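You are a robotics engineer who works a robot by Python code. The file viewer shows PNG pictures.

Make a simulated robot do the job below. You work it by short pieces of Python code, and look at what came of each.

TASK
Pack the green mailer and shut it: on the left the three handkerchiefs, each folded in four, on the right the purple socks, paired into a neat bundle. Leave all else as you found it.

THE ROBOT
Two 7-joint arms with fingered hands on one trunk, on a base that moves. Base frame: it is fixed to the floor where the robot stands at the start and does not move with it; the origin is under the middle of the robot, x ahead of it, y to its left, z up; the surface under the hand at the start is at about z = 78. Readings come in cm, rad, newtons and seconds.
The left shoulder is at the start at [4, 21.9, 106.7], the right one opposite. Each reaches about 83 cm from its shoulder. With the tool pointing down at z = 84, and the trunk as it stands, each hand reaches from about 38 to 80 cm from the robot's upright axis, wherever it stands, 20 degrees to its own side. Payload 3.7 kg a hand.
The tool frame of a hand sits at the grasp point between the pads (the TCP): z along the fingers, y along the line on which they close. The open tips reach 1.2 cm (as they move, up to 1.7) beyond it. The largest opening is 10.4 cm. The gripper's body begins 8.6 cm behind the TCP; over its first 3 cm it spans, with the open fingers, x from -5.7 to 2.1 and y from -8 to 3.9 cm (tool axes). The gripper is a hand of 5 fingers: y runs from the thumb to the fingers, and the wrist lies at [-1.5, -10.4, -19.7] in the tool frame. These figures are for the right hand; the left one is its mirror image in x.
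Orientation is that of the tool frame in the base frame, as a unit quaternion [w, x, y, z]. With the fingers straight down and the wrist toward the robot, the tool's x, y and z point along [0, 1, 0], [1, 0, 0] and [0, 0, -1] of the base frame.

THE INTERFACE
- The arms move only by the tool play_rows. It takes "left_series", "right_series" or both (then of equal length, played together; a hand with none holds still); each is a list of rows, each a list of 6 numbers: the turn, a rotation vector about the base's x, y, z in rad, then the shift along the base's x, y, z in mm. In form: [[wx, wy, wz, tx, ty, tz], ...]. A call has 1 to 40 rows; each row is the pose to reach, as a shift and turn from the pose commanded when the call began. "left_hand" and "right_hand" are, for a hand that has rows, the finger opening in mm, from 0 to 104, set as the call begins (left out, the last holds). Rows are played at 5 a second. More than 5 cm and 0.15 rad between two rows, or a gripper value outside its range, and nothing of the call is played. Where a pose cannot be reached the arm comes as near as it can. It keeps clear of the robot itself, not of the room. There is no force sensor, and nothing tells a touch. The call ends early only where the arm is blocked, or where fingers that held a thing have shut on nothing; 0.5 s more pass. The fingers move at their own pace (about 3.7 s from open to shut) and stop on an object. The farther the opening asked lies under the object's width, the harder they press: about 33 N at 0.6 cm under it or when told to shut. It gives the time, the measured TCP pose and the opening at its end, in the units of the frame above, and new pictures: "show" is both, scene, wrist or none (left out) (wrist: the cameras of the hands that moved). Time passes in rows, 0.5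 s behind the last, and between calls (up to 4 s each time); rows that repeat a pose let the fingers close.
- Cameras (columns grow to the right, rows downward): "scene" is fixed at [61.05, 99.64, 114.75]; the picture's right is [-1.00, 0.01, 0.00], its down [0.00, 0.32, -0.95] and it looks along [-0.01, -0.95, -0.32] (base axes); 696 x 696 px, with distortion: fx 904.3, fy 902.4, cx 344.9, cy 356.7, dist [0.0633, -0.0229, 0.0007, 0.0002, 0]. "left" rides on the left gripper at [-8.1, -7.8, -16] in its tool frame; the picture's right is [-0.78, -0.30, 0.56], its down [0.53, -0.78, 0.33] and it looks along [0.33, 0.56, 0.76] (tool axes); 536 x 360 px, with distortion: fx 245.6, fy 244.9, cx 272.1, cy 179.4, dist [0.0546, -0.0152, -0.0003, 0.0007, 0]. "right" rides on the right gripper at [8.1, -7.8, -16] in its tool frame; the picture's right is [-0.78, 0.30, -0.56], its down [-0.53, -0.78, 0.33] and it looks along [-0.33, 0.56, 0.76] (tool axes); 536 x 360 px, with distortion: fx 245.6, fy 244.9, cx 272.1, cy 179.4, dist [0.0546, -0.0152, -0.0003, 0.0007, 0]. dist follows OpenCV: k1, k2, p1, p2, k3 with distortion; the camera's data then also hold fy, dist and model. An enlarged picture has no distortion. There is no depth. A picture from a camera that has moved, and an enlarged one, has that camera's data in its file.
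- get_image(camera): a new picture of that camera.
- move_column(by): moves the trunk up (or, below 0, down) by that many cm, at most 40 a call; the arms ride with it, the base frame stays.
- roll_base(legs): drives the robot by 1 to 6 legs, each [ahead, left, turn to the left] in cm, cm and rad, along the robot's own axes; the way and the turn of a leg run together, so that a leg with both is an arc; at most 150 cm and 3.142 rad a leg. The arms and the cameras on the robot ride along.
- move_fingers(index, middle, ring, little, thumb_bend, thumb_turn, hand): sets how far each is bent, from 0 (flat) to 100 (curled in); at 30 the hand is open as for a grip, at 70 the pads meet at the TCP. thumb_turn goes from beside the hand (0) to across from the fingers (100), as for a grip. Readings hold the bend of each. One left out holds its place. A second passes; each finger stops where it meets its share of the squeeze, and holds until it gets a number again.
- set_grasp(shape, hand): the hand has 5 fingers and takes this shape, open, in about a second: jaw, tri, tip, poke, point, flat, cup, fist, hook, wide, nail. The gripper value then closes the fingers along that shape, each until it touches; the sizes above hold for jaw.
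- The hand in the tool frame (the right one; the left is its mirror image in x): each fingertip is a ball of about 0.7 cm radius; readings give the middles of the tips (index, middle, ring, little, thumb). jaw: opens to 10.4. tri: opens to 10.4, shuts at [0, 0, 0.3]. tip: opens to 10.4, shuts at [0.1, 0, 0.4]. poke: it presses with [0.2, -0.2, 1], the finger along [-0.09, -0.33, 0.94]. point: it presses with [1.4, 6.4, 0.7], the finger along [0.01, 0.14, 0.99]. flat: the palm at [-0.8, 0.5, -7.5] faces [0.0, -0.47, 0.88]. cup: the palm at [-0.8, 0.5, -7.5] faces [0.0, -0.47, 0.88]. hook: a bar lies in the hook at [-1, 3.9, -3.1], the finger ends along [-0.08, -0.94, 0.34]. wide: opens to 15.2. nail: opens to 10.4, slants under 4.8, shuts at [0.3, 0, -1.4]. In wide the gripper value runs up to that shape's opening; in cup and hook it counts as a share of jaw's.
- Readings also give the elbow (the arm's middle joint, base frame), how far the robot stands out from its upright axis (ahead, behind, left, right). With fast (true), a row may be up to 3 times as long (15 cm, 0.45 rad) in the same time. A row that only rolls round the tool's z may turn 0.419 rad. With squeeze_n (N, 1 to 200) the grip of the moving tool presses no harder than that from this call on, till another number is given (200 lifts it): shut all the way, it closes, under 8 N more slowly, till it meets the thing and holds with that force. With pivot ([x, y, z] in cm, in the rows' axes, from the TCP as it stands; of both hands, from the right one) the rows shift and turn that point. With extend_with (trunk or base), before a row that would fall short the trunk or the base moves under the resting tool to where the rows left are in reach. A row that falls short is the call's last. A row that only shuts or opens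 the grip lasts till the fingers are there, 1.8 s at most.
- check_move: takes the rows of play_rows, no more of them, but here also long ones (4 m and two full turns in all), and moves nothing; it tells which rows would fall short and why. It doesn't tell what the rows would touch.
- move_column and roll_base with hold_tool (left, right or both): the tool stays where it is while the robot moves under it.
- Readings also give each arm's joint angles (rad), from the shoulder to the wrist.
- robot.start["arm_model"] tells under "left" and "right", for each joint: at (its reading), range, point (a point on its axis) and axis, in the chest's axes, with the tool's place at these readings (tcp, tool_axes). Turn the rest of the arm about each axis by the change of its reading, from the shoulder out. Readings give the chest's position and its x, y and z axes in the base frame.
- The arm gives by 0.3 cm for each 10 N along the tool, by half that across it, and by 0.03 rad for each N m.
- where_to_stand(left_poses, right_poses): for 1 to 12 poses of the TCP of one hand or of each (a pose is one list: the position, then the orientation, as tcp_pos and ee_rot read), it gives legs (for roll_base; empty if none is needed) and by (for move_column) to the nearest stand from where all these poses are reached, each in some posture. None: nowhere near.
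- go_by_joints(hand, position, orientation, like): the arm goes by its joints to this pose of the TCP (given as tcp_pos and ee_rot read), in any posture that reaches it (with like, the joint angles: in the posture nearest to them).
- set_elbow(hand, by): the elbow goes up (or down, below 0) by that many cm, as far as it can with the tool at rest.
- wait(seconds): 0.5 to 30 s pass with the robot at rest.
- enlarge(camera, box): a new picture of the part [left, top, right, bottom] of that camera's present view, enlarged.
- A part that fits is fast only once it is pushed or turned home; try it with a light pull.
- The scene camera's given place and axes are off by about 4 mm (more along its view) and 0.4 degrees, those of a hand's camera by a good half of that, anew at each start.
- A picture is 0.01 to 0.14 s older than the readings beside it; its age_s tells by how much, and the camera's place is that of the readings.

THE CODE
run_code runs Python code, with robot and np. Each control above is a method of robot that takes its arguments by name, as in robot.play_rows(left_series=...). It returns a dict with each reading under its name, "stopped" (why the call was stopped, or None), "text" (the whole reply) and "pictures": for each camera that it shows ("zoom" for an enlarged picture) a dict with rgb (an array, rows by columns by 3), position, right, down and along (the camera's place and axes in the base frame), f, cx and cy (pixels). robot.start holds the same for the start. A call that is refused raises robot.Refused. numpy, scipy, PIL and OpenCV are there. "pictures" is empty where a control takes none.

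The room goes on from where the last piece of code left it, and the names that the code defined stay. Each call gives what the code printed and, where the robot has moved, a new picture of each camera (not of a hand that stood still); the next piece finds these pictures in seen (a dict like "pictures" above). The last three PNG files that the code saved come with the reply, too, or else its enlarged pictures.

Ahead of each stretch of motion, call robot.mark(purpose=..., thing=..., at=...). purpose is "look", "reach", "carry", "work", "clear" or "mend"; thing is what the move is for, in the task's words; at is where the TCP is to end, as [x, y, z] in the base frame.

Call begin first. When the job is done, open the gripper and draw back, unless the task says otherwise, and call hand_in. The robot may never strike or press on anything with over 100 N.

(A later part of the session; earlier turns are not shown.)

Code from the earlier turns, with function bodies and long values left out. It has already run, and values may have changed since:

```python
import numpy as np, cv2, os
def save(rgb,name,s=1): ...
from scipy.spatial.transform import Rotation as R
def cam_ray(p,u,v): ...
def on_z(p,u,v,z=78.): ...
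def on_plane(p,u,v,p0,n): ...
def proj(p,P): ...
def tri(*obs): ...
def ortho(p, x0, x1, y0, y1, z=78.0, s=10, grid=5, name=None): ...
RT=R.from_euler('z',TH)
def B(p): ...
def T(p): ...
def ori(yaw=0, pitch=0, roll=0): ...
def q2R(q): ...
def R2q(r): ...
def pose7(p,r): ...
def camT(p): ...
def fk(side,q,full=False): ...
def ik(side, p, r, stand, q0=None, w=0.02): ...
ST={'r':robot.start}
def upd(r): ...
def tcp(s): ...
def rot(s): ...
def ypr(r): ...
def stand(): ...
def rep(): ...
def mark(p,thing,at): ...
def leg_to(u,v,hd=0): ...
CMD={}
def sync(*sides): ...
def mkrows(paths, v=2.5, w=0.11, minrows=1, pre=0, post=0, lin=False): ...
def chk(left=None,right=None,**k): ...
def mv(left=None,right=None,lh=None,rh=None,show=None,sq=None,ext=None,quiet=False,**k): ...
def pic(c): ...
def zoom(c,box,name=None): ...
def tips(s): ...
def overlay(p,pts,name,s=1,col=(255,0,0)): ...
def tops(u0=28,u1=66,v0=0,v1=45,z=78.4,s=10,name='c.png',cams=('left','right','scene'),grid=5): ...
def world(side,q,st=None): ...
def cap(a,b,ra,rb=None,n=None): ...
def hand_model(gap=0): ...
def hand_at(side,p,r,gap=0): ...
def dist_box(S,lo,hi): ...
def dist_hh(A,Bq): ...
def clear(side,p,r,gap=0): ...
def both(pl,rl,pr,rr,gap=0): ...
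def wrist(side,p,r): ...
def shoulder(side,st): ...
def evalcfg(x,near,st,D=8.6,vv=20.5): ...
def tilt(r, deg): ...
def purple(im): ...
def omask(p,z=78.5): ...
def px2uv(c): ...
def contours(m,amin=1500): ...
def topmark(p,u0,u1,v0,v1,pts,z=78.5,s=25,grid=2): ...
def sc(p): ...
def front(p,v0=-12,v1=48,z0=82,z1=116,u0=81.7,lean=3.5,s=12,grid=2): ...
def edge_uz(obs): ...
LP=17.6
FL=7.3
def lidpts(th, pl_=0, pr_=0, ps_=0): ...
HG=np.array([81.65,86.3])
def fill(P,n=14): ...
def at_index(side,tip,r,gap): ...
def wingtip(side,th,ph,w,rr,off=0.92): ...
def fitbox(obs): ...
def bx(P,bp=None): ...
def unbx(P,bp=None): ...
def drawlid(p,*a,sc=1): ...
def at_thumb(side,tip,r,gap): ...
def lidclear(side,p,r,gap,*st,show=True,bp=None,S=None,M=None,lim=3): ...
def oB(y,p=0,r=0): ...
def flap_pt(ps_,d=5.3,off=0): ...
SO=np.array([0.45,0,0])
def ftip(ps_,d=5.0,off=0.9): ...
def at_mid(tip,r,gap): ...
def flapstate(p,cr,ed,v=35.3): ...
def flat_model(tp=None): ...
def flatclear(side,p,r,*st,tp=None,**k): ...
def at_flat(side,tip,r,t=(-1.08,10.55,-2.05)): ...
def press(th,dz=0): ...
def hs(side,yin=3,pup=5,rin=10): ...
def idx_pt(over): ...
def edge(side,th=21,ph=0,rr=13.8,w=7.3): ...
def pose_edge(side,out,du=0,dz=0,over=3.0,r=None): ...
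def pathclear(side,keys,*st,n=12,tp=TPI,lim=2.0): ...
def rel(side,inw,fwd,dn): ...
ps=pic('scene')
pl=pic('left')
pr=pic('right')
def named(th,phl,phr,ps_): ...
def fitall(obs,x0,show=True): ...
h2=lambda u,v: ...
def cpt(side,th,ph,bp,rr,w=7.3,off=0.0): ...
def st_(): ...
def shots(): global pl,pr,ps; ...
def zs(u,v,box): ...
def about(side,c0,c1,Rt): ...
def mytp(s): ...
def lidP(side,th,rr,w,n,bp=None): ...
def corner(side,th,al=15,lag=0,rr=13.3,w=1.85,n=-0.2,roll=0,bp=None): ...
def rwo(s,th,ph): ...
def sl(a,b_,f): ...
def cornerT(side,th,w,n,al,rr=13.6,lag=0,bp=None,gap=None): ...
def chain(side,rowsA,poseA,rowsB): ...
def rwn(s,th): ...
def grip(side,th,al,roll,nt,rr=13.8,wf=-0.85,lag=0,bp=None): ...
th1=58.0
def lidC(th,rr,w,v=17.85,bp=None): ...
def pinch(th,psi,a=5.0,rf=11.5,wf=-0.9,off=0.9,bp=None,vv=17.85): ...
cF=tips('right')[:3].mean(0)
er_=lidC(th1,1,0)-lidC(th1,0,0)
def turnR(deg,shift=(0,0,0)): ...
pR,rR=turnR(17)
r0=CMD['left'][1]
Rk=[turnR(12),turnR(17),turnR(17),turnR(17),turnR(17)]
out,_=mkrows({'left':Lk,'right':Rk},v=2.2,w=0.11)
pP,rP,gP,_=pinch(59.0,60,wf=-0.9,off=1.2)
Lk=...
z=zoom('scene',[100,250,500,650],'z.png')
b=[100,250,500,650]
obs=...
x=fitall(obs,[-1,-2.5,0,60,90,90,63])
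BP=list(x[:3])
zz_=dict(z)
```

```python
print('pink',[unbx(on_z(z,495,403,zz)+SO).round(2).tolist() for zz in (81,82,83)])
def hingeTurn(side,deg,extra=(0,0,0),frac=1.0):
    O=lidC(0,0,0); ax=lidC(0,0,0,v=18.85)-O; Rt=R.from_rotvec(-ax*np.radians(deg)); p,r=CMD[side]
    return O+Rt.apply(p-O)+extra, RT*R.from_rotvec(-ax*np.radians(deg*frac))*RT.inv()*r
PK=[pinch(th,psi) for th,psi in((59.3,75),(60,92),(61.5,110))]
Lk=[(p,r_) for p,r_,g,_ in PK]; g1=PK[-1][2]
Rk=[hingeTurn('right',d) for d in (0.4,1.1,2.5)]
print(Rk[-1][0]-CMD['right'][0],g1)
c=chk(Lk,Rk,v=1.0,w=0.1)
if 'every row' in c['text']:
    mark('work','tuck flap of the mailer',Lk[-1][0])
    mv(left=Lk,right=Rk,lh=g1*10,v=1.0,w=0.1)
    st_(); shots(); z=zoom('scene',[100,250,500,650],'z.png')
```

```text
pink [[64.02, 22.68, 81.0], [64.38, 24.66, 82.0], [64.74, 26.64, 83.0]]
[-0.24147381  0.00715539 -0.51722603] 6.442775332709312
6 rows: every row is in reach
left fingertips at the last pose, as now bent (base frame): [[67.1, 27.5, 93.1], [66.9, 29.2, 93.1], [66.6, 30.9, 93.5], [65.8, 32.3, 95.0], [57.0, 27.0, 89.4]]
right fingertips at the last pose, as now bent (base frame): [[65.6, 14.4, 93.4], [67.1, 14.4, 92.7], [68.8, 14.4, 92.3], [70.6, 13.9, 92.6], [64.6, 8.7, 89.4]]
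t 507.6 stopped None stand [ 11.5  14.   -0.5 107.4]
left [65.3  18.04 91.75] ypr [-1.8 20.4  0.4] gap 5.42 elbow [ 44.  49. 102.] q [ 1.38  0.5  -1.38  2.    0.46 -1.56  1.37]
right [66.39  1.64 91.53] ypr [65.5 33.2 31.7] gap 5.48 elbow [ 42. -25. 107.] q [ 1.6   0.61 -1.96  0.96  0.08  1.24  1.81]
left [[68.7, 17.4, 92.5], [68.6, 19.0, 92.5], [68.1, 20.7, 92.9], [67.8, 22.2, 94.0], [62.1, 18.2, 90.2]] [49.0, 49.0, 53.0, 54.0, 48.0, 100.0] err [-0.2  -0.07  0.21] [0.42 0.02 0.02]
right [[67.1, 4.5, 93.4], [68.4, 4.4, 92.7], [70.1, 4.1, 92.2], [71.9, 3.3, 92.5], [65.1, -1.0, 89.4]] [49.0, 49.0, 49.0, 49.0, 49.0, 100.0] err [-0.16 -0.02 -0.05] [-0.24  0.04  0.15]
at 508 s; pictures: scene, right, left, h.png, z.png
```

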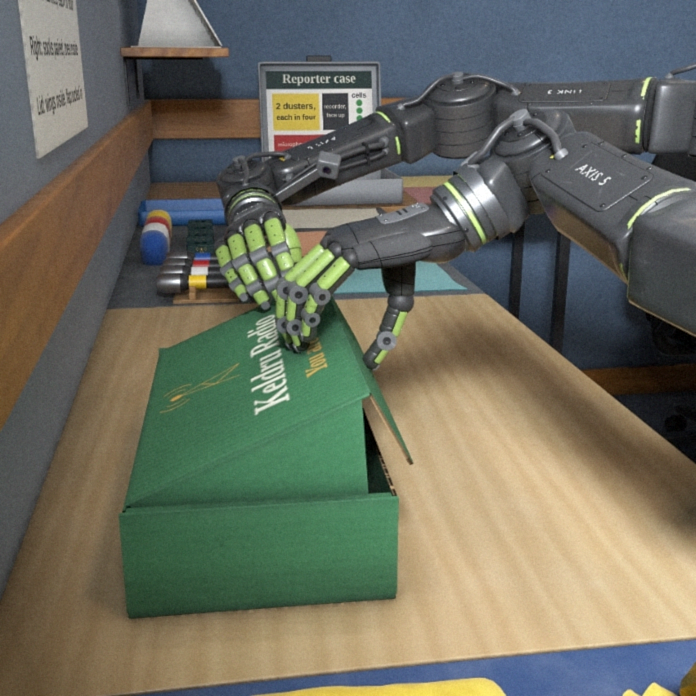

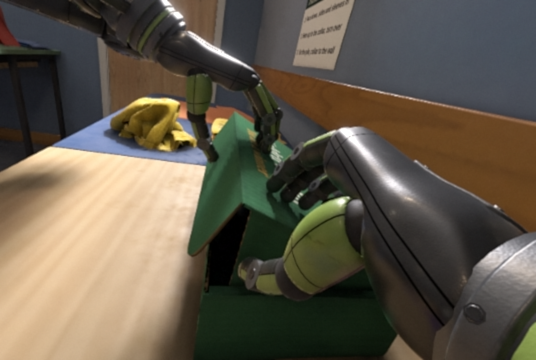

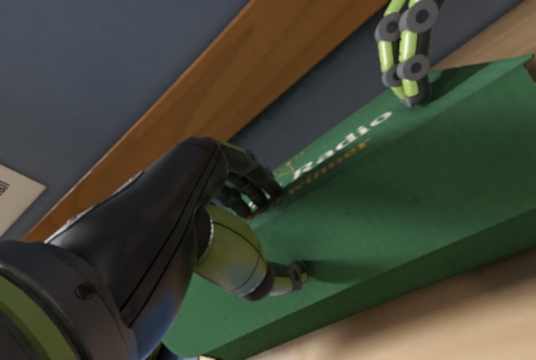

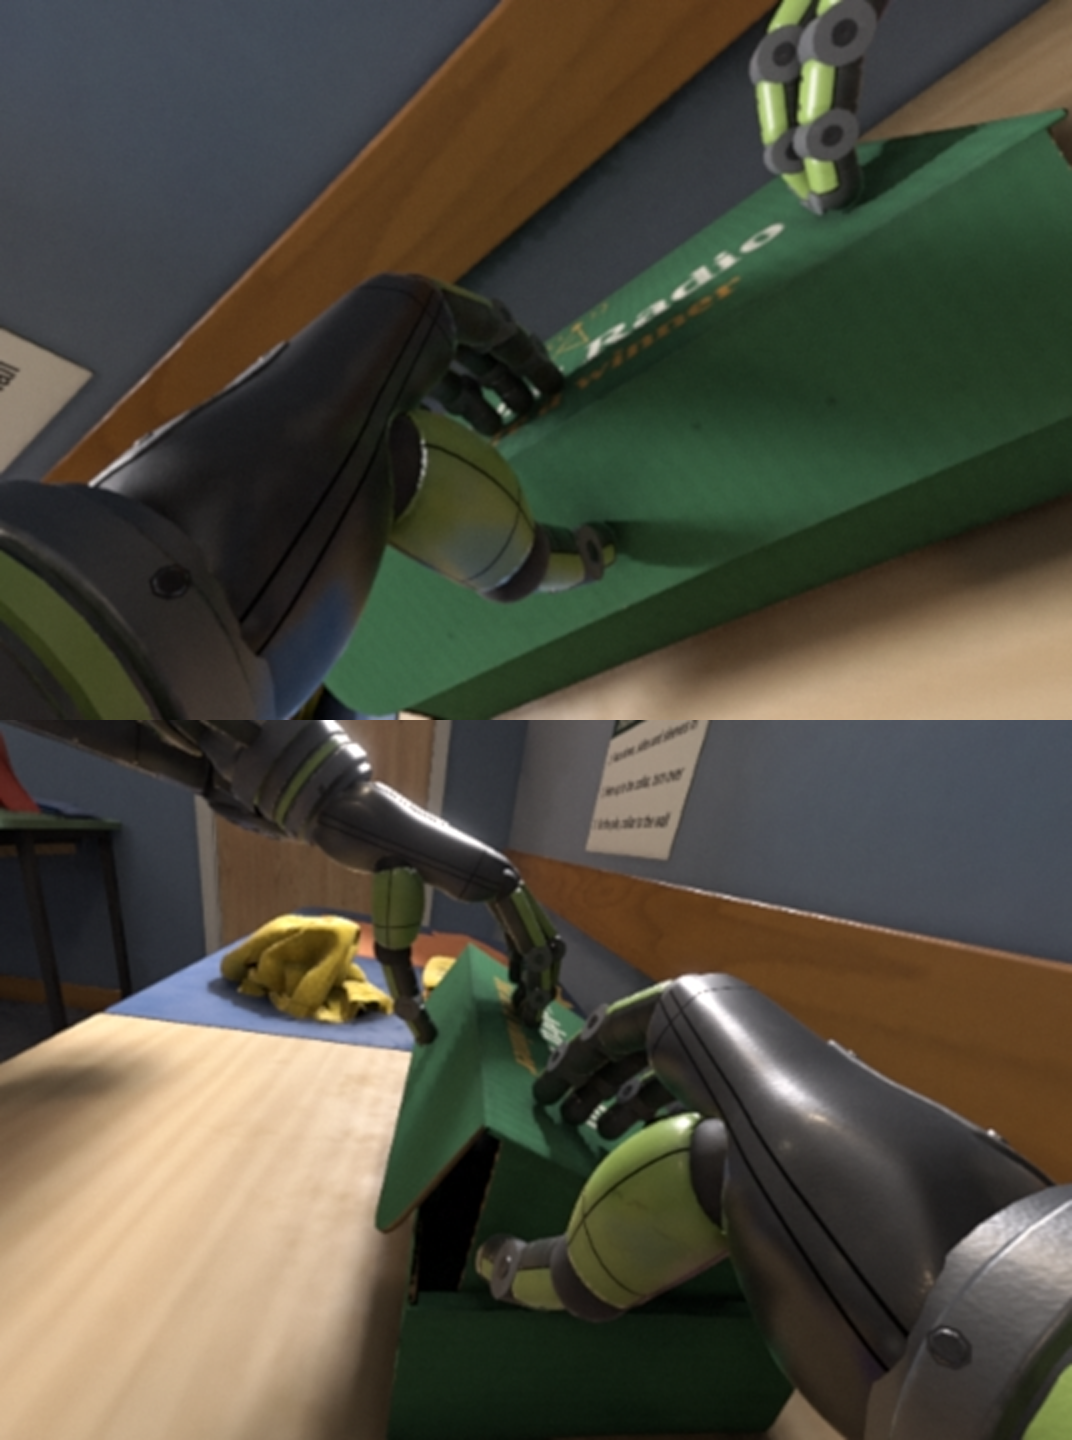

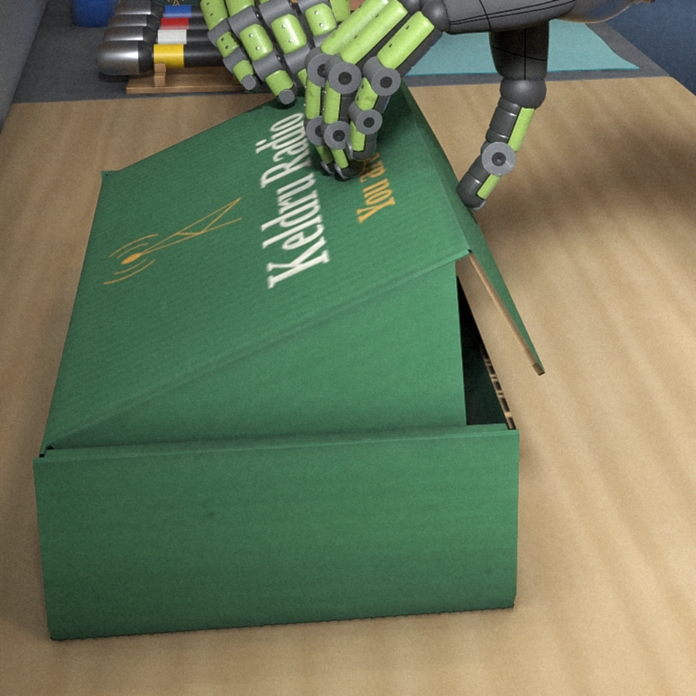

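```python
b=[100,250,500,650]
obs=[(ps,'BLb',zs(50,640,b)),(ps,'FLb',zs(514,606,b)),(ps,'BLt',zs(34,460,b)),(ps,'FLt',zs(519,431,b)),(ps,'BRt',zs(102,171,b)),(ps,'cL',zs(468,251,b)),(ps,'fL',zs(541,374,b)),
 (pr,'cR',h2(484,406)),(pr,'fR',h2(380,506)),(pl,'cR',h2(1066,112))]
x=fitall(obs,[-1,-1,0,65,90,90,85]); BP=list(x[:3]); rwn('left',x[3]); rwn('right',x[3])
N=named(*x[3:]); print({k:N[k].round(1).tolist() for k in('cL','fL')}, lidpts(*x[3:])['flap'][3].round(2))
print(ST['r']['text'][:900])
```

```text
BP [-1.66 -0.83  0.02] theta 66.3 phiL 90.0 phiR 90.0 psi 84.9
[('BLb', 0.05), ('FLb', 0.11), ('BLt', 0.07), ('FLt', 0.14), ('BRt', 0.3), ('cL', 0.12), ('fL', 0.14), ('cR', 0.24), ('fR', 0.22), ('cR', 0.34)]
left r,w,n [[13.6, -0.8, -17.1], [13.7, -0.8, -15.6], [14.3, -0.9, -13.9], [15.1, -1.8, -12.3], [18.7, 4.0, -16.6]]
right r,w,n [[15.1, -1.1, -3.1], [13.5, -1.0, -3.1], [11.8, -1.3, -2.7], [10.3, -2.2, -2.1], [15.1, 3.3, 2.4]]
{'cL': [65.5, 34.4, 93.4], 'fL': [62.2, 33.0, 87.2]} [62.01 32.35 86.98]
t: 507.6
left_tcp_pos: [61.92, 27.49, 91.75]
left_ee_rot: [0.115, 0.654, 0.736, 0.135]
left_finger_gap: 5.42
left_shape: jaw
left_bend: [49.0, 49.0, 53.0, 54.0, 48.0, 100.0]
left_fingertips: [[-0.51, 3.44, 0.46], [1.06, 3.37, 0.42], [2.77, 2.95, -0.07], [4.3, 3.03, -1.22], [0.01, -3.59, 0.34]]
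left_joint angles: [1.379, 0.499, -1.381, 1.998, 0.461, -1.56, 1.372]
left_elbow: [36.19, 54.6, 102.41]
right_tcp_pos: [65.42, 11.44, 91.53]
right_ee_rot: [-0.221, 0.051, 0.924, 0.309]
right_finger_gap: 5.48
right_shape: jaw
right_bend: [49.0, 49.0, 49.0, 49.0, 49.0, 100.0]
right_fingertips: [[0.48, 3.41, 0.33], [-1.08, 3.47, 0.4], [-2.79, 3.5, 0.01], [-4.3, 3.71, -1.17], [-0.03, -3.6, 0.21]]
right_joint angles: [1.595, 0.614, -1.96, 0.956, 0.079, 1.243, 1.806]
right_elbow: [45.3, -18.91, 107.41]
left joints allow a turn about the tool's z of: [4.014, -1.745]
right joints allow a turn about the too
at 508 s; pictures: none, as the robot has not moved
```

```python
rH=ori(30,12,0); tH=lidC(63,2.0,-0.75,v=9.0); pH=tH-(RT.inv()*rH).apply([0,-0.8,0.3]); print(pH.round(1))
r0=CMD['right'][1]; p0=CMD['right'][0]
Rk=[(p0+[0.9,-0.5,3.2],sl(r0,rH,0.12)),(np.array([73,4.2,95.6]),sl(r0,rH,0.55)),(pH+[-0.8,-0.5,3.2],sl(r0,rH,0.93)),(pH,rH)]
c=chk(None,Rk,v=2.0,w=0.11)
out,_=mkrows({'right':Rk},v=2.0,w=0.11)
SL=hand_at('left',tcp('left'),rot('left'),5.5)
for i,row in enumerate(np.array(out['right_series'])):
    p=p0+T(row[3:]/10); r_=R.from_rotvec(row[:3])*r0; g=max(0,5.5-(i+1)*0.56)
    o=lidclear('right',p,r_,g,66.3,90,90,85,show=False); ks=sorted(o,key=lambda k:o[k][0])[:3]
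    SR=hand_at('right',p,r_,g); dd=(np.linalg.norm(SR[:,None,:3]-SL[None,:,:3],axis=2)-SR[:,None,3]-SL[None,:,3]).min()
    print(i,p.round(1),round(g,1),[(k,o[k][0],o[k][1]) for k in ks],'other hand',round(dd,1))
```

```text
[79.7  9.2 88.3]
13 rows: every row is in reach
right fingertips at the last pose, as now bent (base frame): [[79.8, 23.3, 88.6], [80.8, 22.1, 88.6], [81.9, 20.8, 89.1], [82.7, 19.6, 90.3], [74.7, 18.7, 87.3]]
0 [66.6  1.4 92.5] 4.9 [('panel', 0.9, [-1, 3, 0]), ('wr', 1.4, [0, -3, 0]), ('flap', 2.0, [1, 3, 0])] other hand 11.7
1 [67.2  1.2 94.4] 4.4 [('panel', 1.4, [0, -3, 0]), ('wr', 1.4, [0, -3, 0]), ('flap', 2.2, [0, -3, 0])] other hand 11.9
2 [68.   1.3 95. ] 3.8 [('panel', 1.3, [0, -3, 0]), ('wr', 1.3, [0, -3, 0]), ('flap', 2.4, [0, -3, 0])] other hand 11.9
3 [69.3  2.  95.3] 3.3 [('panel', 1.4, [0, -2, 0]), ('wr', 1.4, [0, -2, 0]), ('flap', 3.1, [0, -3, 0])] other hand 11.6
4 [70.9  2.9 95.5] 2.7 [('panel', 2.2, [0, -2, 0]), ('wr', 2.2, [0, -2, 0]), ('flap', 4.2, [0, -3, -1])] other hand 11.2
5 [72.5  3.9 95.6] 2.1 [('panel', 3.2, [0, -2, 0]), ('wr', 3.4, [0, -2, 0]), ('flap', 5.5, [0, -3, -1])] other hand 11.0
6 [74.1  4.9 95.4] 1.6 [('panel', 3.7, [0, -2, 0]), ('wr', 4.5, [0, -2, -1]), ('flap', 6.8, [1, -3, -2])] other hand 10.9
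7 [75.6  6.  94.6] 1.0 [('panel', 3.8, [0, -1, 0]), ('wr', 5.2, [0, -3, -1]), ('rail', 6.2, [-4, 2, -4])] other hand 10.4
8 [77.   7.1 93.7] 0.5 [('panel', 3.6, [0, -1, 0]), ('rail', 5.1, [-4, 2, -3]), ('wr', 5.8, [0, -2, -1])] other hand 9.6
9 [78.2  8.1 92.5] 0 [('panel', 3.2, [0, -1, 0]), ('rail', 4.2, [-4, 2, -3]), ('wall', 5.8, [-4, 2, -3])] other hand 9.1
10 [79.1  8.8 91.2] 0 [('panel', 2.3, [0, -1, 0]), ('rail', 3.6, [-3, 3, -3]), ('wall', 5.2, [-3, 3, -3])] other hand 6.8
11 [79.6  9.1 89.3] 0 [('panel', 0.8, [0, -1, 0]), ('rail', 3.2, [-3, 3, -3]), ('wall', 4.7, [-3, 3, -3])] other hand 4.9
12 [79.7  9.2 88.3] 0 [('panel', -0.0, [0, -1, 0]), ('rail', 3.3, [-4, 2, -3]), ('wall', 4.7, [-3, 3, -3])] other hand 3.9
at 508 s; pictures: scene
```

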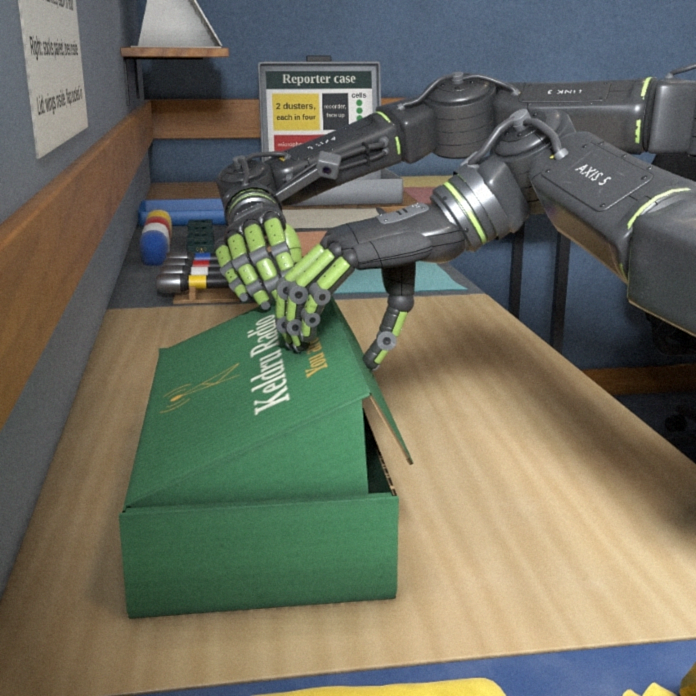

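```python
pH2=pH+[0,0,-0.35]; Rk[-1]=(pH2,rH)
mark('reach','mailer, to steady it at the hinge',pH2)
mv(right=Rk,rh=0,v=2.0,w=0.11)
st_(); rwn('left',66.3); rwn('right',66.3); shots(); z=zoom('scene',[100,250,500,650],'z.png')
```

```text
t 510.9 stopped None stand [ 11.5  14.   -0.5 107.4]
left [65.26 18.13 91.67] ypr [-1.8 20.2  0.3] gap 5.56 elbow [ 44.  49. 102.] q [ 1.38  0.5  -1.38  2.    0.46 -1.56  1.37]
right [79.92  9.19 88.18] ypr [30.9 11.9  0.4] gap 0.0 elbow [ 45. -11. 119.] q [ 1.98  0.12 -2.57  1.11 -0.52  0.2   2.98]
left [[68.6, 17.5, 92.4], [68.6, 19.1, 92.4], [68.1, 20.8, 92.8], [67.8, 22.3, 93.9], [61.9, 18.1, 90.1]] [49.0, 49.0, 53.0, 54.0, 47.0, 99.0] err [-0.25  0.03  0.13] [ 0.27  0.19 -0.  ]
right [[79.9, 9.8, 87.9], [80.8, 8.5, 87.9], [81.6, 6.9, 88.1], [82.4, 5.7, 89.5], [79.5, 8.9, 88.0]] [70.0, 71.0, 71.0, 71.0, 68.0, 100.0] err [0.18 0.02 0.19] [0.28 0.31 0.94]
left r,w,n [[13.6, -0.7, -17.0], [13.7, -0.7, -15.5], [14.3, -0.8, -13.8], [15.1, -1.7, -12.2], [18.8, 4.1, -16.6]]
right r,w,n [[1.3, -1.1, -8.8], [0.4, -1.6, -7.5], [-0.3, -2.1, -5.9], [-0.5, -3.7, -4.7], [1.7, -1.1, -7.8]]
at 511 s; pictures: scene, right, h.png, z.png
```

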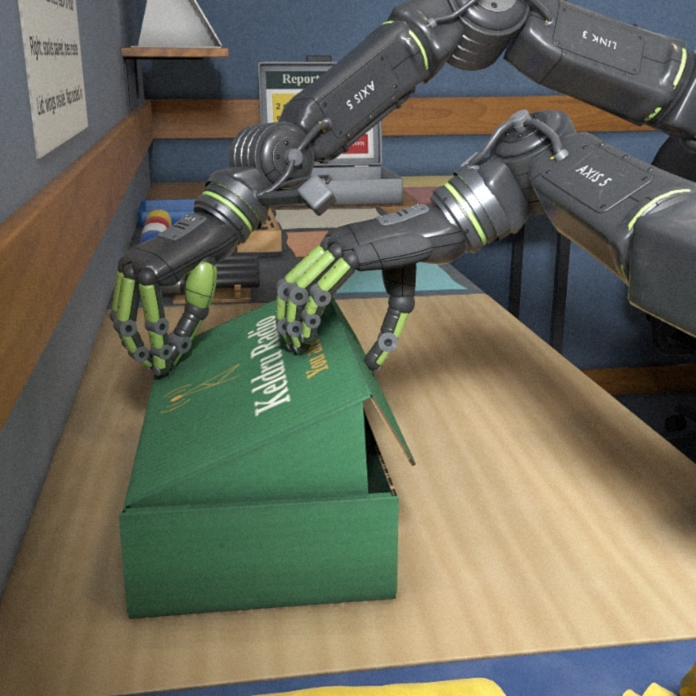

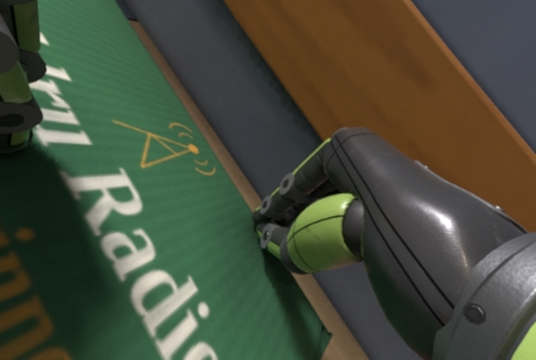

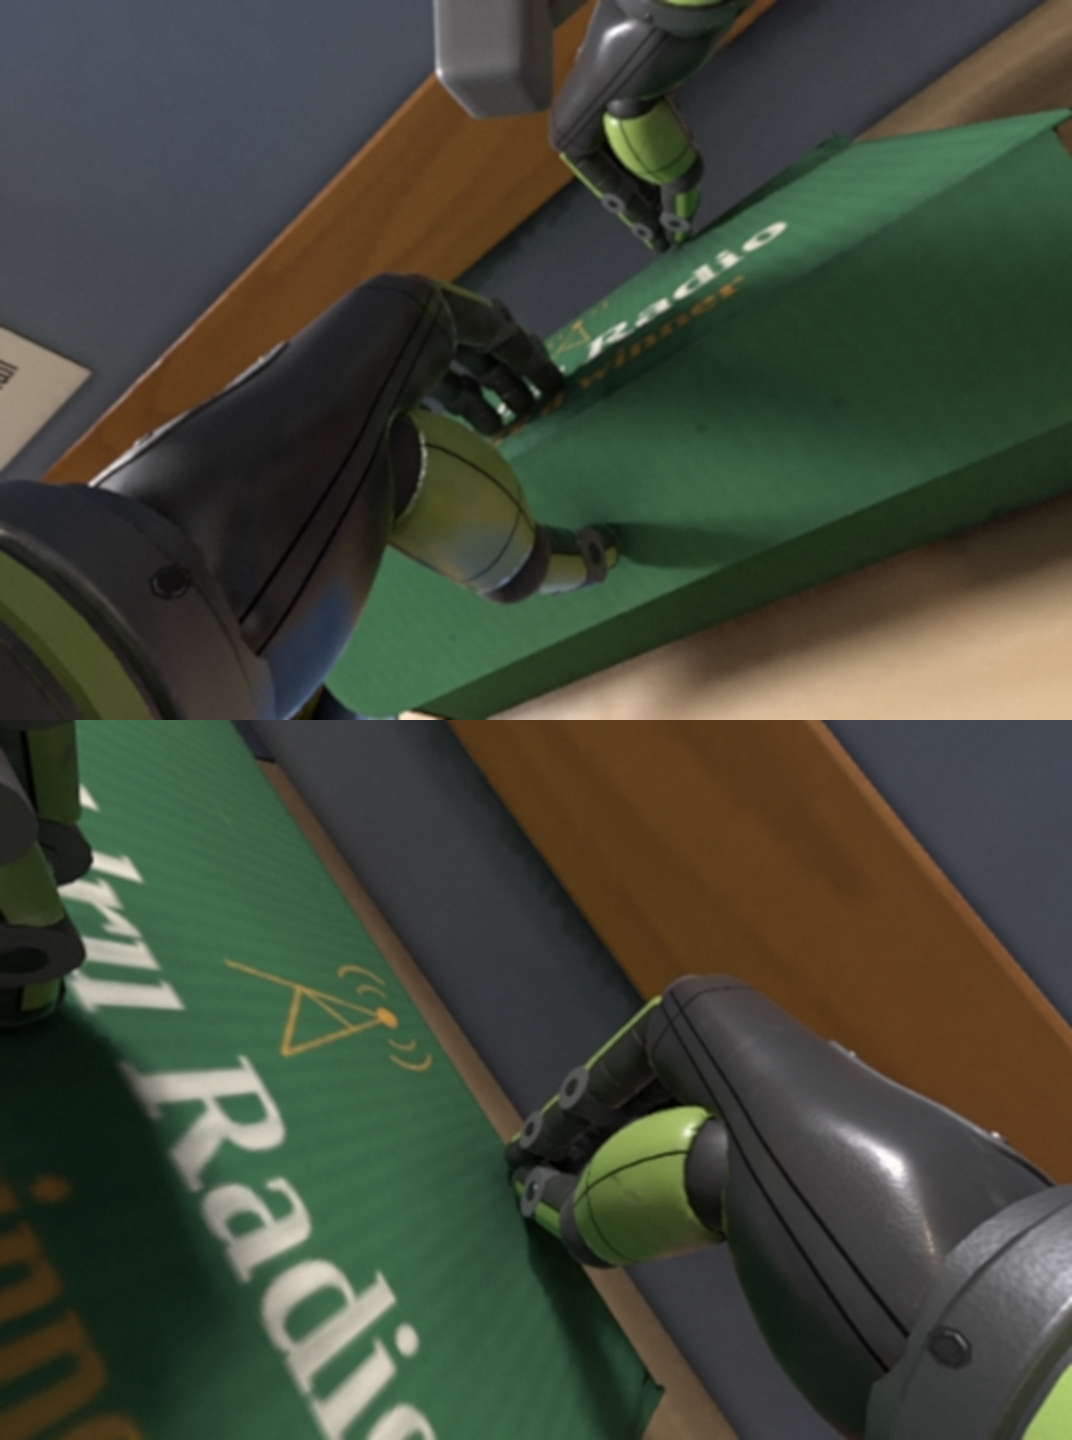

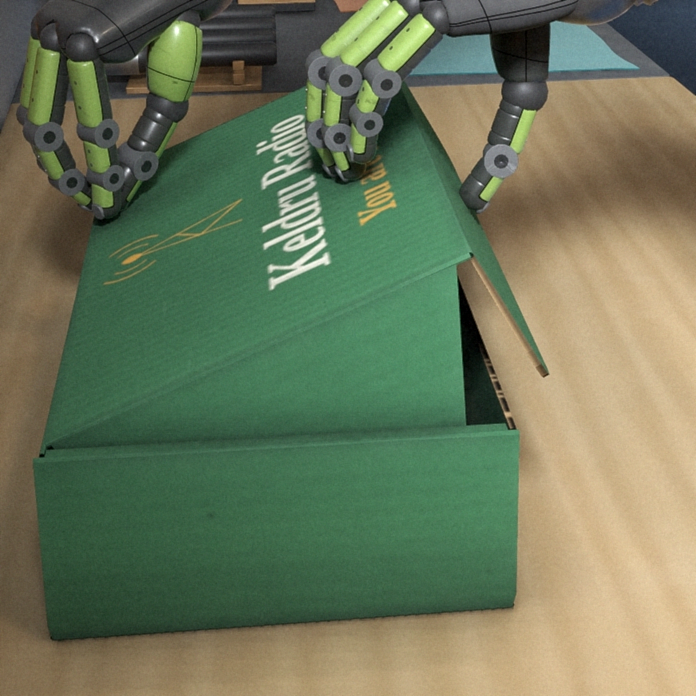

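```python
from scipy.optimize import brentq
def pinch2(th,psi,a=4.2,off=0.77,wf=-0.72,vv=17.85,bp=None):
    bp=BP if bp is None else bp; s_=np.radians(psi); F=np.array(ST['r']['left_fingertips'])
    Tm=lidC(th,LP+a*np.cos(s_)+off*np.sin(s_),a*np.sin(s_)-off*np.cos(s_),vv,bp); O=lidC(th,0,0,vv,bp); en=lidC(th,0,1,vv,bp)-O; er=lidC(th,1,0,vv,bp)-O
    def pose(pit):
        r=ori(-1.7,pit,0); return Tm-(RT.inv()*r).apply(F[4]),r
    def g(pit):
        p,r=pose(pit); return (((RT.inv()*r).apply(F[:3])+p-O)@en).max()-wf
    pit=brentq(g,-5,55); p,r=pose(pit); return p,r,pit,((RT.inv()*r).apply(F[0])+p-O)@er
print(pinch2(66.3,84.3)[0].round(2),tcp('left').round(2),pinch2(66.3,84.3)[2:])
Lk=[]
for th,psi,k in((63.5,87,1.0),(62.5,98,1.3),(62.5,109,1.7)):
    p,r_,pit,rf=pinch2(th,psi); print(p.round(2),round(pit,1),round(rf,1)); Lk.append((p+np.array([0.22*k,0,-0.1]),r_))
Rk=[(CMD['right'][0]+[-0.1,0,-0.25],None)]*3
c=chk(Lk,Rk,v=0.5,w=0.05)
if 'every row' in c['text']:
    mark('work','tuck flap of the mailer',Lk[-1][0])
    mv(left=Lk,right=Rk,v=0.5,w=0.05)
    st_(); shots(); z=zoom('scene',[100,250,500,650],'z.png')
```

```text
[65.27 18.15 91.66] [65.26 18.13 91.67] (20.739723921540193, np.float64(13.616551390029619))
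[65.69 18.14 92.32] 18.5 13.5
[66.43 18.12 92.18] 18.8 12.8
[67.19 18.09 91.81] 18.3 11.9
7 rows: right hand would fall short: row 2, 3 (row 2: joint 3, 7 at its end (1 is at the shoulder); short by 0.3 cm and 0.017 rad; another posture of the arm reaches the last pose; with extend_with the robot looks for a place from which the rows are in reach)
left fingertips at the last pose, as now bent (base frame): [[67.4, 27.6, 92.4], [67.2, 29.3, 92.4], [66.5, 30.9, 92.7], [65.9, 32.4, 93.8], [60.6, 27.3, 90.3]]
right fingertips at the last pose, as now bent (base frame): [[77.2, 21.5, 87.4], [78.3, 20.2, 87.5], [79.3, 18.8, 87.7], [80.2, 17.7, 89.0], [76.9, 20.4, 87.5]]
at 511 s; pictures: scene
```

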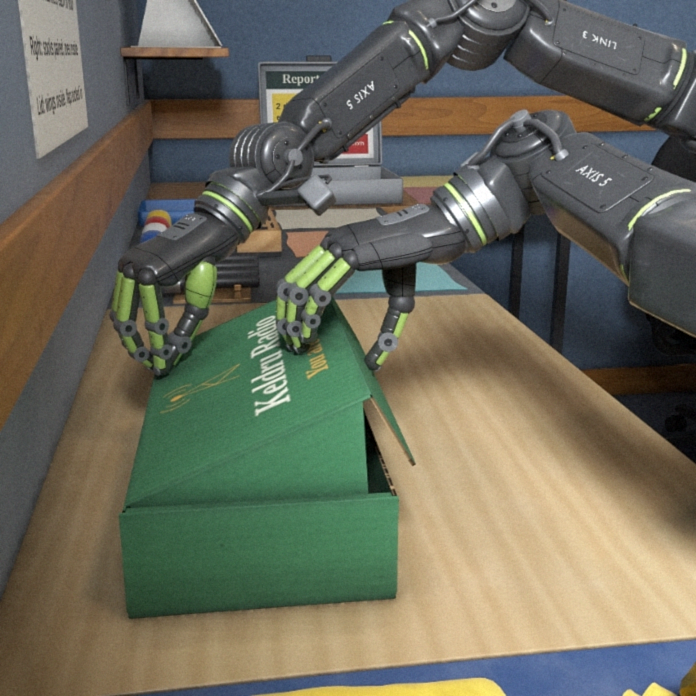

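```python
tH2=CMD['right'][0]+(RT.inv()*CMD['right'][1]).apply([0,-0.2,0.4])+[0.05,0,-0.25]
for yw in (33,35,38):
    rr_=ori(yw,12,0); Rk=[(tH2-(RT.inv()*rr_).apply([0,-0.2,0.4]),rr_)]*3
    c=chk(Lk,Rk,v=0.5,w=0.05)
    if 'every row' in c['text']: break
if 'every row' in c['text']:
    mark('work','tuck flap of the mailer',Lk[-1][0])
    mv(left=Lk,right=Rk,v=0.5,w=0.05)
    st_(); shots(); z=zoom('scene',[100,250,500,650],'z.png')
```

```text
7 rows: every row is in reach
left fingertips at the last pose, as now bent (base frame): [[67.4, 27.6, 92.4], [67.2, 29.3, 92.4], [66.5, 30.9, 92.7], [65.9, 32.4, 93.8], [60.6, 27.3, 90.3]]
right fingertips at the last pose, as now bent (base frame): [[77.3, 21.5, 87.4], [78.5, 20.2, 87.5], [79.6, 18.9, 87.7], [80.5, 17.9, 89.0], [77.1, 20.4, 87.5]]
t 512.8 stopped None stand [ 11.5  14.   -0.5 107.3]
left [67.25 18.1  91.82] ypr [-1.7 18.4  0.5] gap 6.56 elbow [ 44.  48. 103.] q [ 1.41  0.48 -1.38  1.9   0.53 -1.51  1.33]
right [79.8   9.09 88.07] ypr [33.  12.  -0.5] gap 0.0 elbow [ 45. -12. 118.] q [ 1.97  0.13 -2.54  1.11 -0.53  0.21  2.94]
left [[71.0, 17.4, 92.6], [71.1, 19.1, 92.7], [71.1, 20.8, 93.1], [71.0, 22.3, 94.3], [63.3, 18.3, 90.2]] [46.0, 45.0, 45.0, 45.0, 45.0, 100.0] err [-0.31  0.    0.11] [ 0.43 -0.08  0.17]
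right [[79.7, 9.9, 87.8], [80.8, 8.5, 87.7], [81.3, 6.6, 87.9], [82.1, 5.5, 89.3], [79.9, 8.9, 87.9]] [70.0, 70.0, 72.0, 72.0, 71.0, 100.0] err [ 0.02 -0.08  0.33] [-0.37 -0.3  -0.1 ]
at 514 s; pictures: scene, left, h.png, z.png
```

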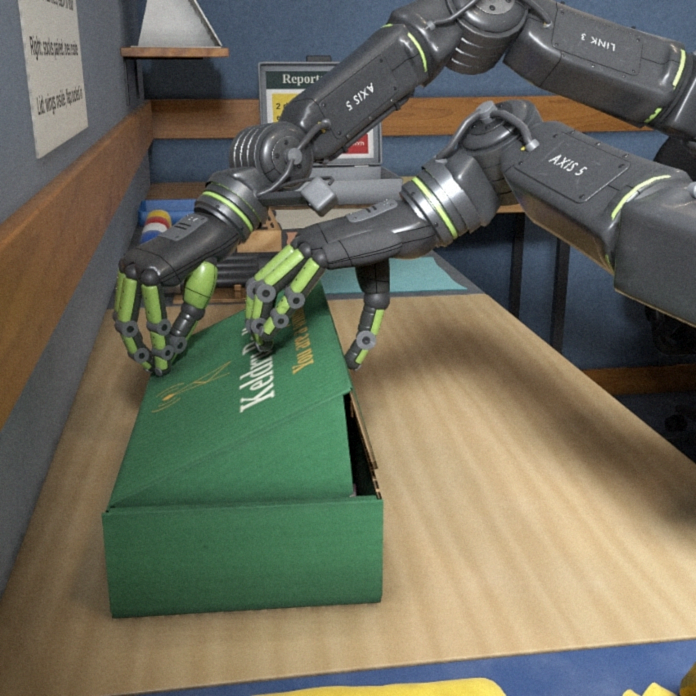

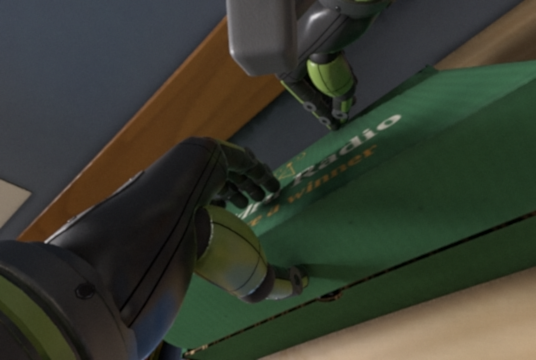

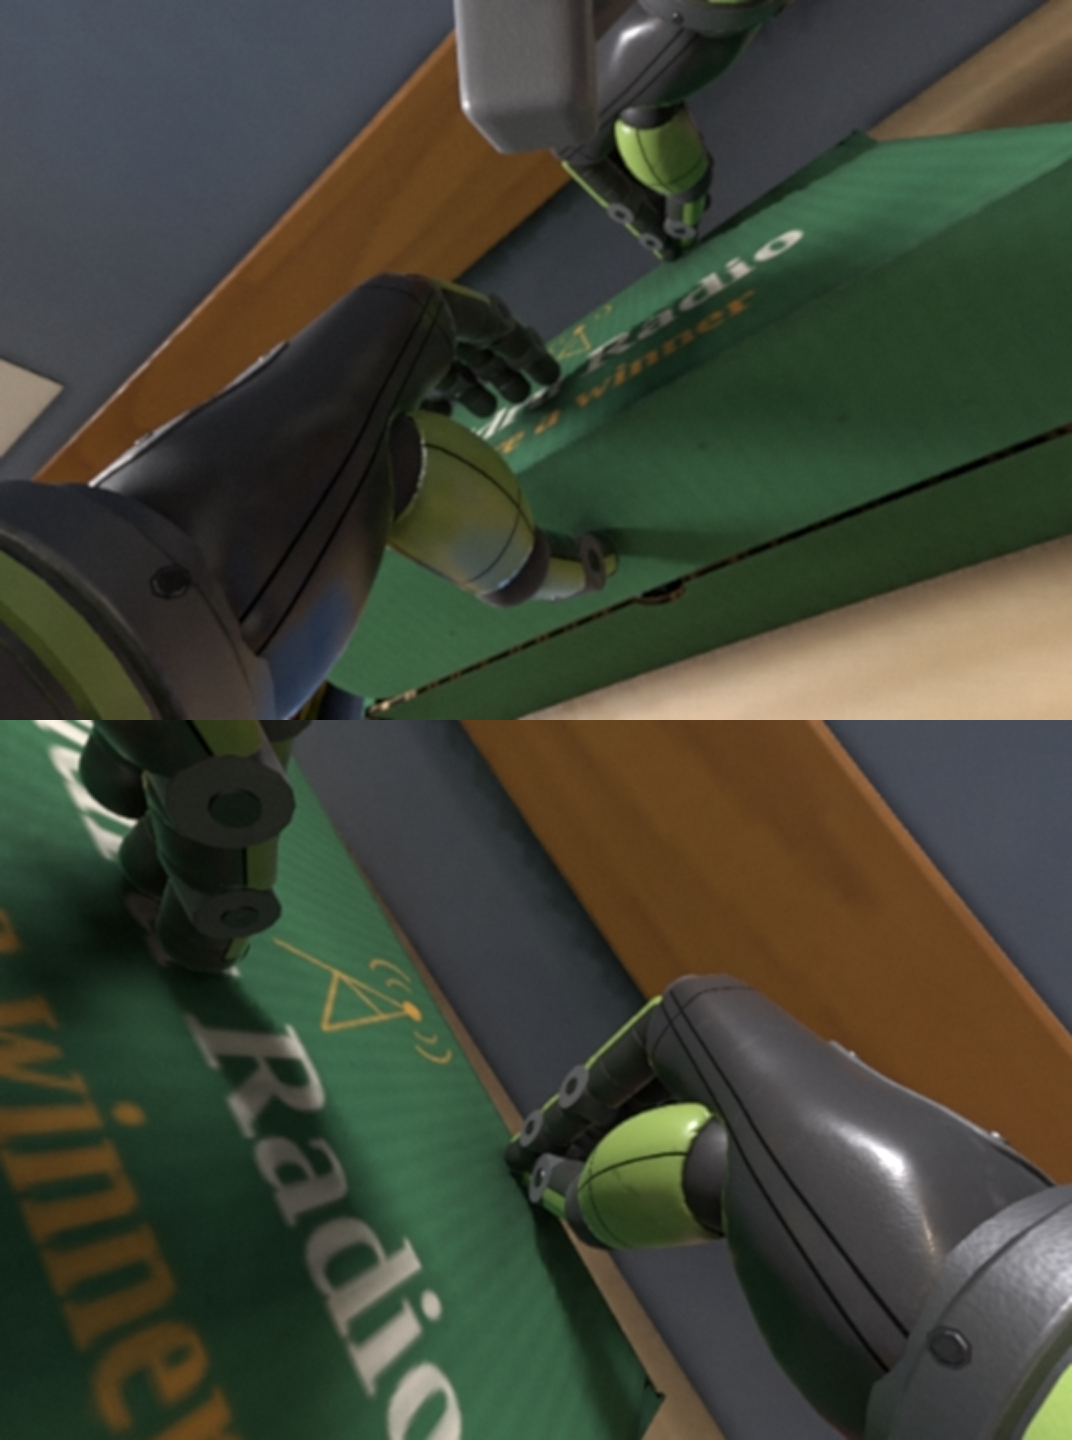

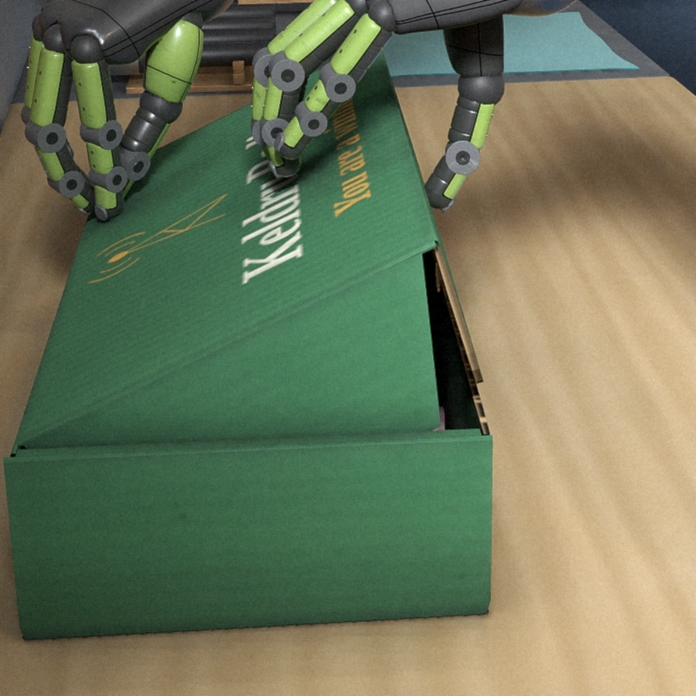

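```python
b=[100,250,500,650]
obs=[(ps,'BLb',zs(22,639,b)),(ps,'FLb',zs(489,613,b)),(ps,'BLt',zs(4,458,b)),(ps,'FLt',zs(492,436,b)),(ps,'cL',zs(437,246,b)),(ps,'fL',zs(479,381,b)),
 (pl,'BRt',h2(858,130)),(pl,'FLt',h2(366,712)),(pr,'BRt',h2(663,672))]
x=fitall(obs,[-3,0,0,65,90,90,100]); BP=list(x[:3]); rwn('left',x[3]); rwn('right',x[3])
print(lidpts(*x[3:])['flap'][3].round(2))
z2=zoom('scene',[310,385,430,505],'z2.png'); zl=zoom('left',[376,170,536,277],'zl.png')
save(np.vstack([drawlid(pl,*x[3:],sc=2),drawlid(pr,*x[3:],sc=2)]),'h.png')
```

```text
BP [-3.31 -0.24 -0.47] theta 65.5 phiL 90.0 phiR 90.0 psi 97.8
[('BLb', 0.4), ('FLb', 0.42), ('BLt', 0.37), ('FLt', 0.51), ('cL', 0.22), ('fL', 0.23), ('BRt', 0.6), ('FLt', 0.27), ('BRt', 0.89)]
left r,w,n [[12.1, -1.4, -16.6], [12.1, -1.5, -15.0], [12.4, -1.9, -13.3], [13.0, -2.9, -11.8], [18.1, 4.0, -16.2]]
right r,w,n [[1.8, -0.8, -9.6], [0.6, -1.2, -8.2], [0.2, -1.7, -6.4], [0.0, -3.3, -5.3], [1.6, -1.0, -8.6]]
[63.54 32.35 86.6 ]
at 514 s; pictures: z2.png, zl.png, h.png
```

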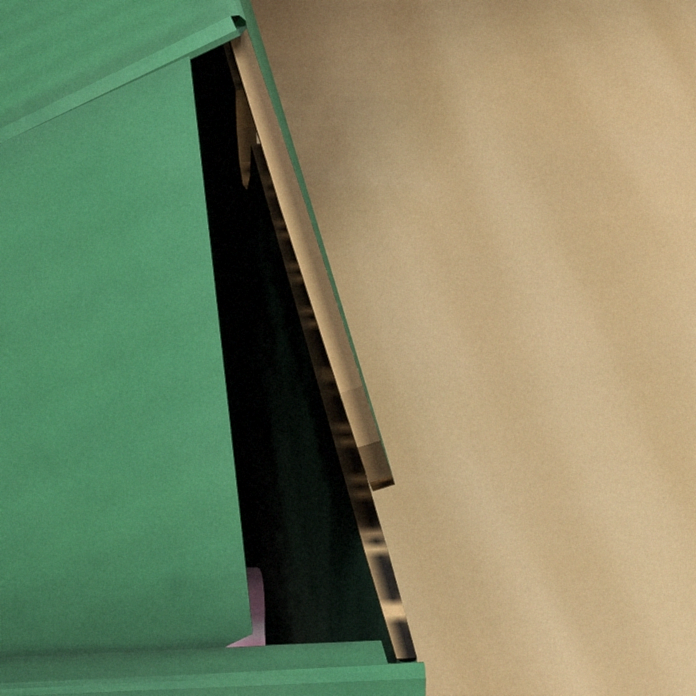

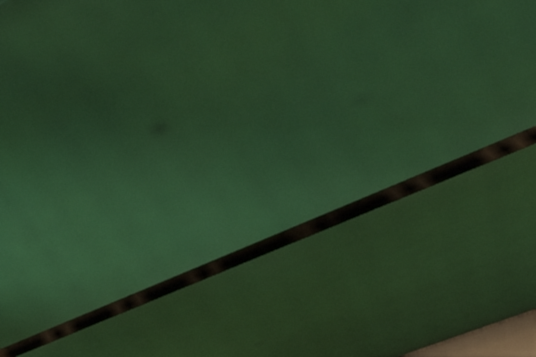

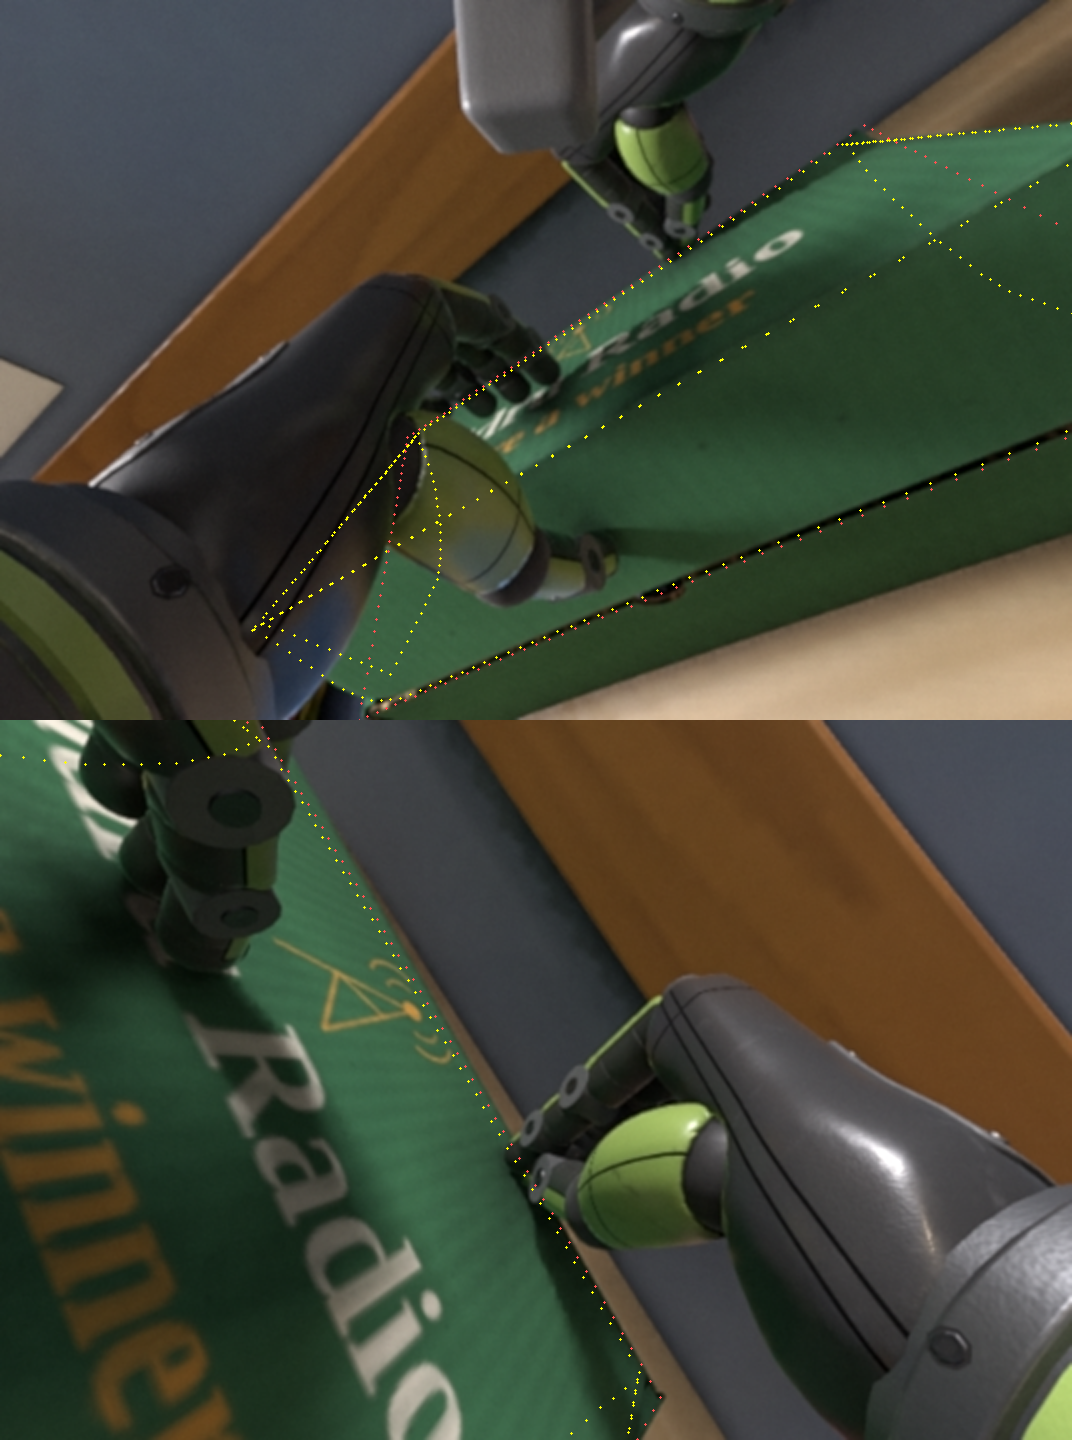

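```python
Lk=[(CMD['left'][0]+[0.25,0,0.25],None),(CMD['left'][0]+[0.95,-0.1,0.3],None)]
Rk=[(CMD['right'][0]+[-0.1,0,-0.3],None)]*2
c=chk(Lk,Rk,v=0.35)
if 'every row' in c['text']:
    mark('work','tuck flap of the mailer',Lk[-1][0])
    mv(left=Lk,right=Rk,v=0.35)
    st_(); shots(); z=zoom('scene',[80,250,480,650],'z.png'); z2=zoom('scene',[300,385,420,505],'z2.png')
```

```text
5 rows: every row is in reach
left fingertips at the last pose, as now bent (base frame): [[68.8, 27.7, 92.9], [68.6, 29.4, 92.9], [68.4, 31.1, 93.3], [68.0, 32.5, 94.5], [61.4, 27.5, 90.5]]
right fingertips at the last pose, as now bent (base frame): [[77.2, 21.5, 87.1], [78.5, 20.3, 87.0], [79.3, 18.7, 87.3], [80.2, 17.6, 88.7], [77.5, 20.5, 87.3]]
!! right off by [0.12 0.03 0.67] 0.013
t 515.4 stopped None stand [ 11.5  14.   -0.5 107.4]
left [68.18 18.19 92.05] ypr [-1.8 18.   0.6] gap 6.7 elbow [ 44.  48. 103.] q [ 1.41  0.47 -1.37  1.86  0.54 -1.48  1.3 ]
right [79.81  9.2  88.11] ypr [32.9 12.3 -0.6] gap 0.0 elbow [ 45. -12. 118.] q [ 1.97  0.13 -2.54  1.11 -0.53  0.2   2.94]
left [[71.9, 17.5, 92.8], [72.0, 19.2, 92.9], [72.1, 20.9, 93.3], [72.0, 22.4, 94.5], [64.3, 18.3, 90.5]] [46.0, 45.0, 45.0, 45.0, 44.0, 99.0] err [-0.33  0.2   0.04] [0.56 0.32 0.1 ]
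right [[79.7, 10.0, 87.8], [80.9, 8.6, 87.8], [81.3, 6.7, 88.0], [82.1, 5.6, 89.3], [80.0, 9.0, 88.0]] [70.0, 70.0, 72.0, 72.0, 71.0, 100.0] err [0.12 0.03 0.67] [-0.39 -0.55 -0.26]
at 516 s; pictures: scene, left, h.png, z.png, z2.png
```

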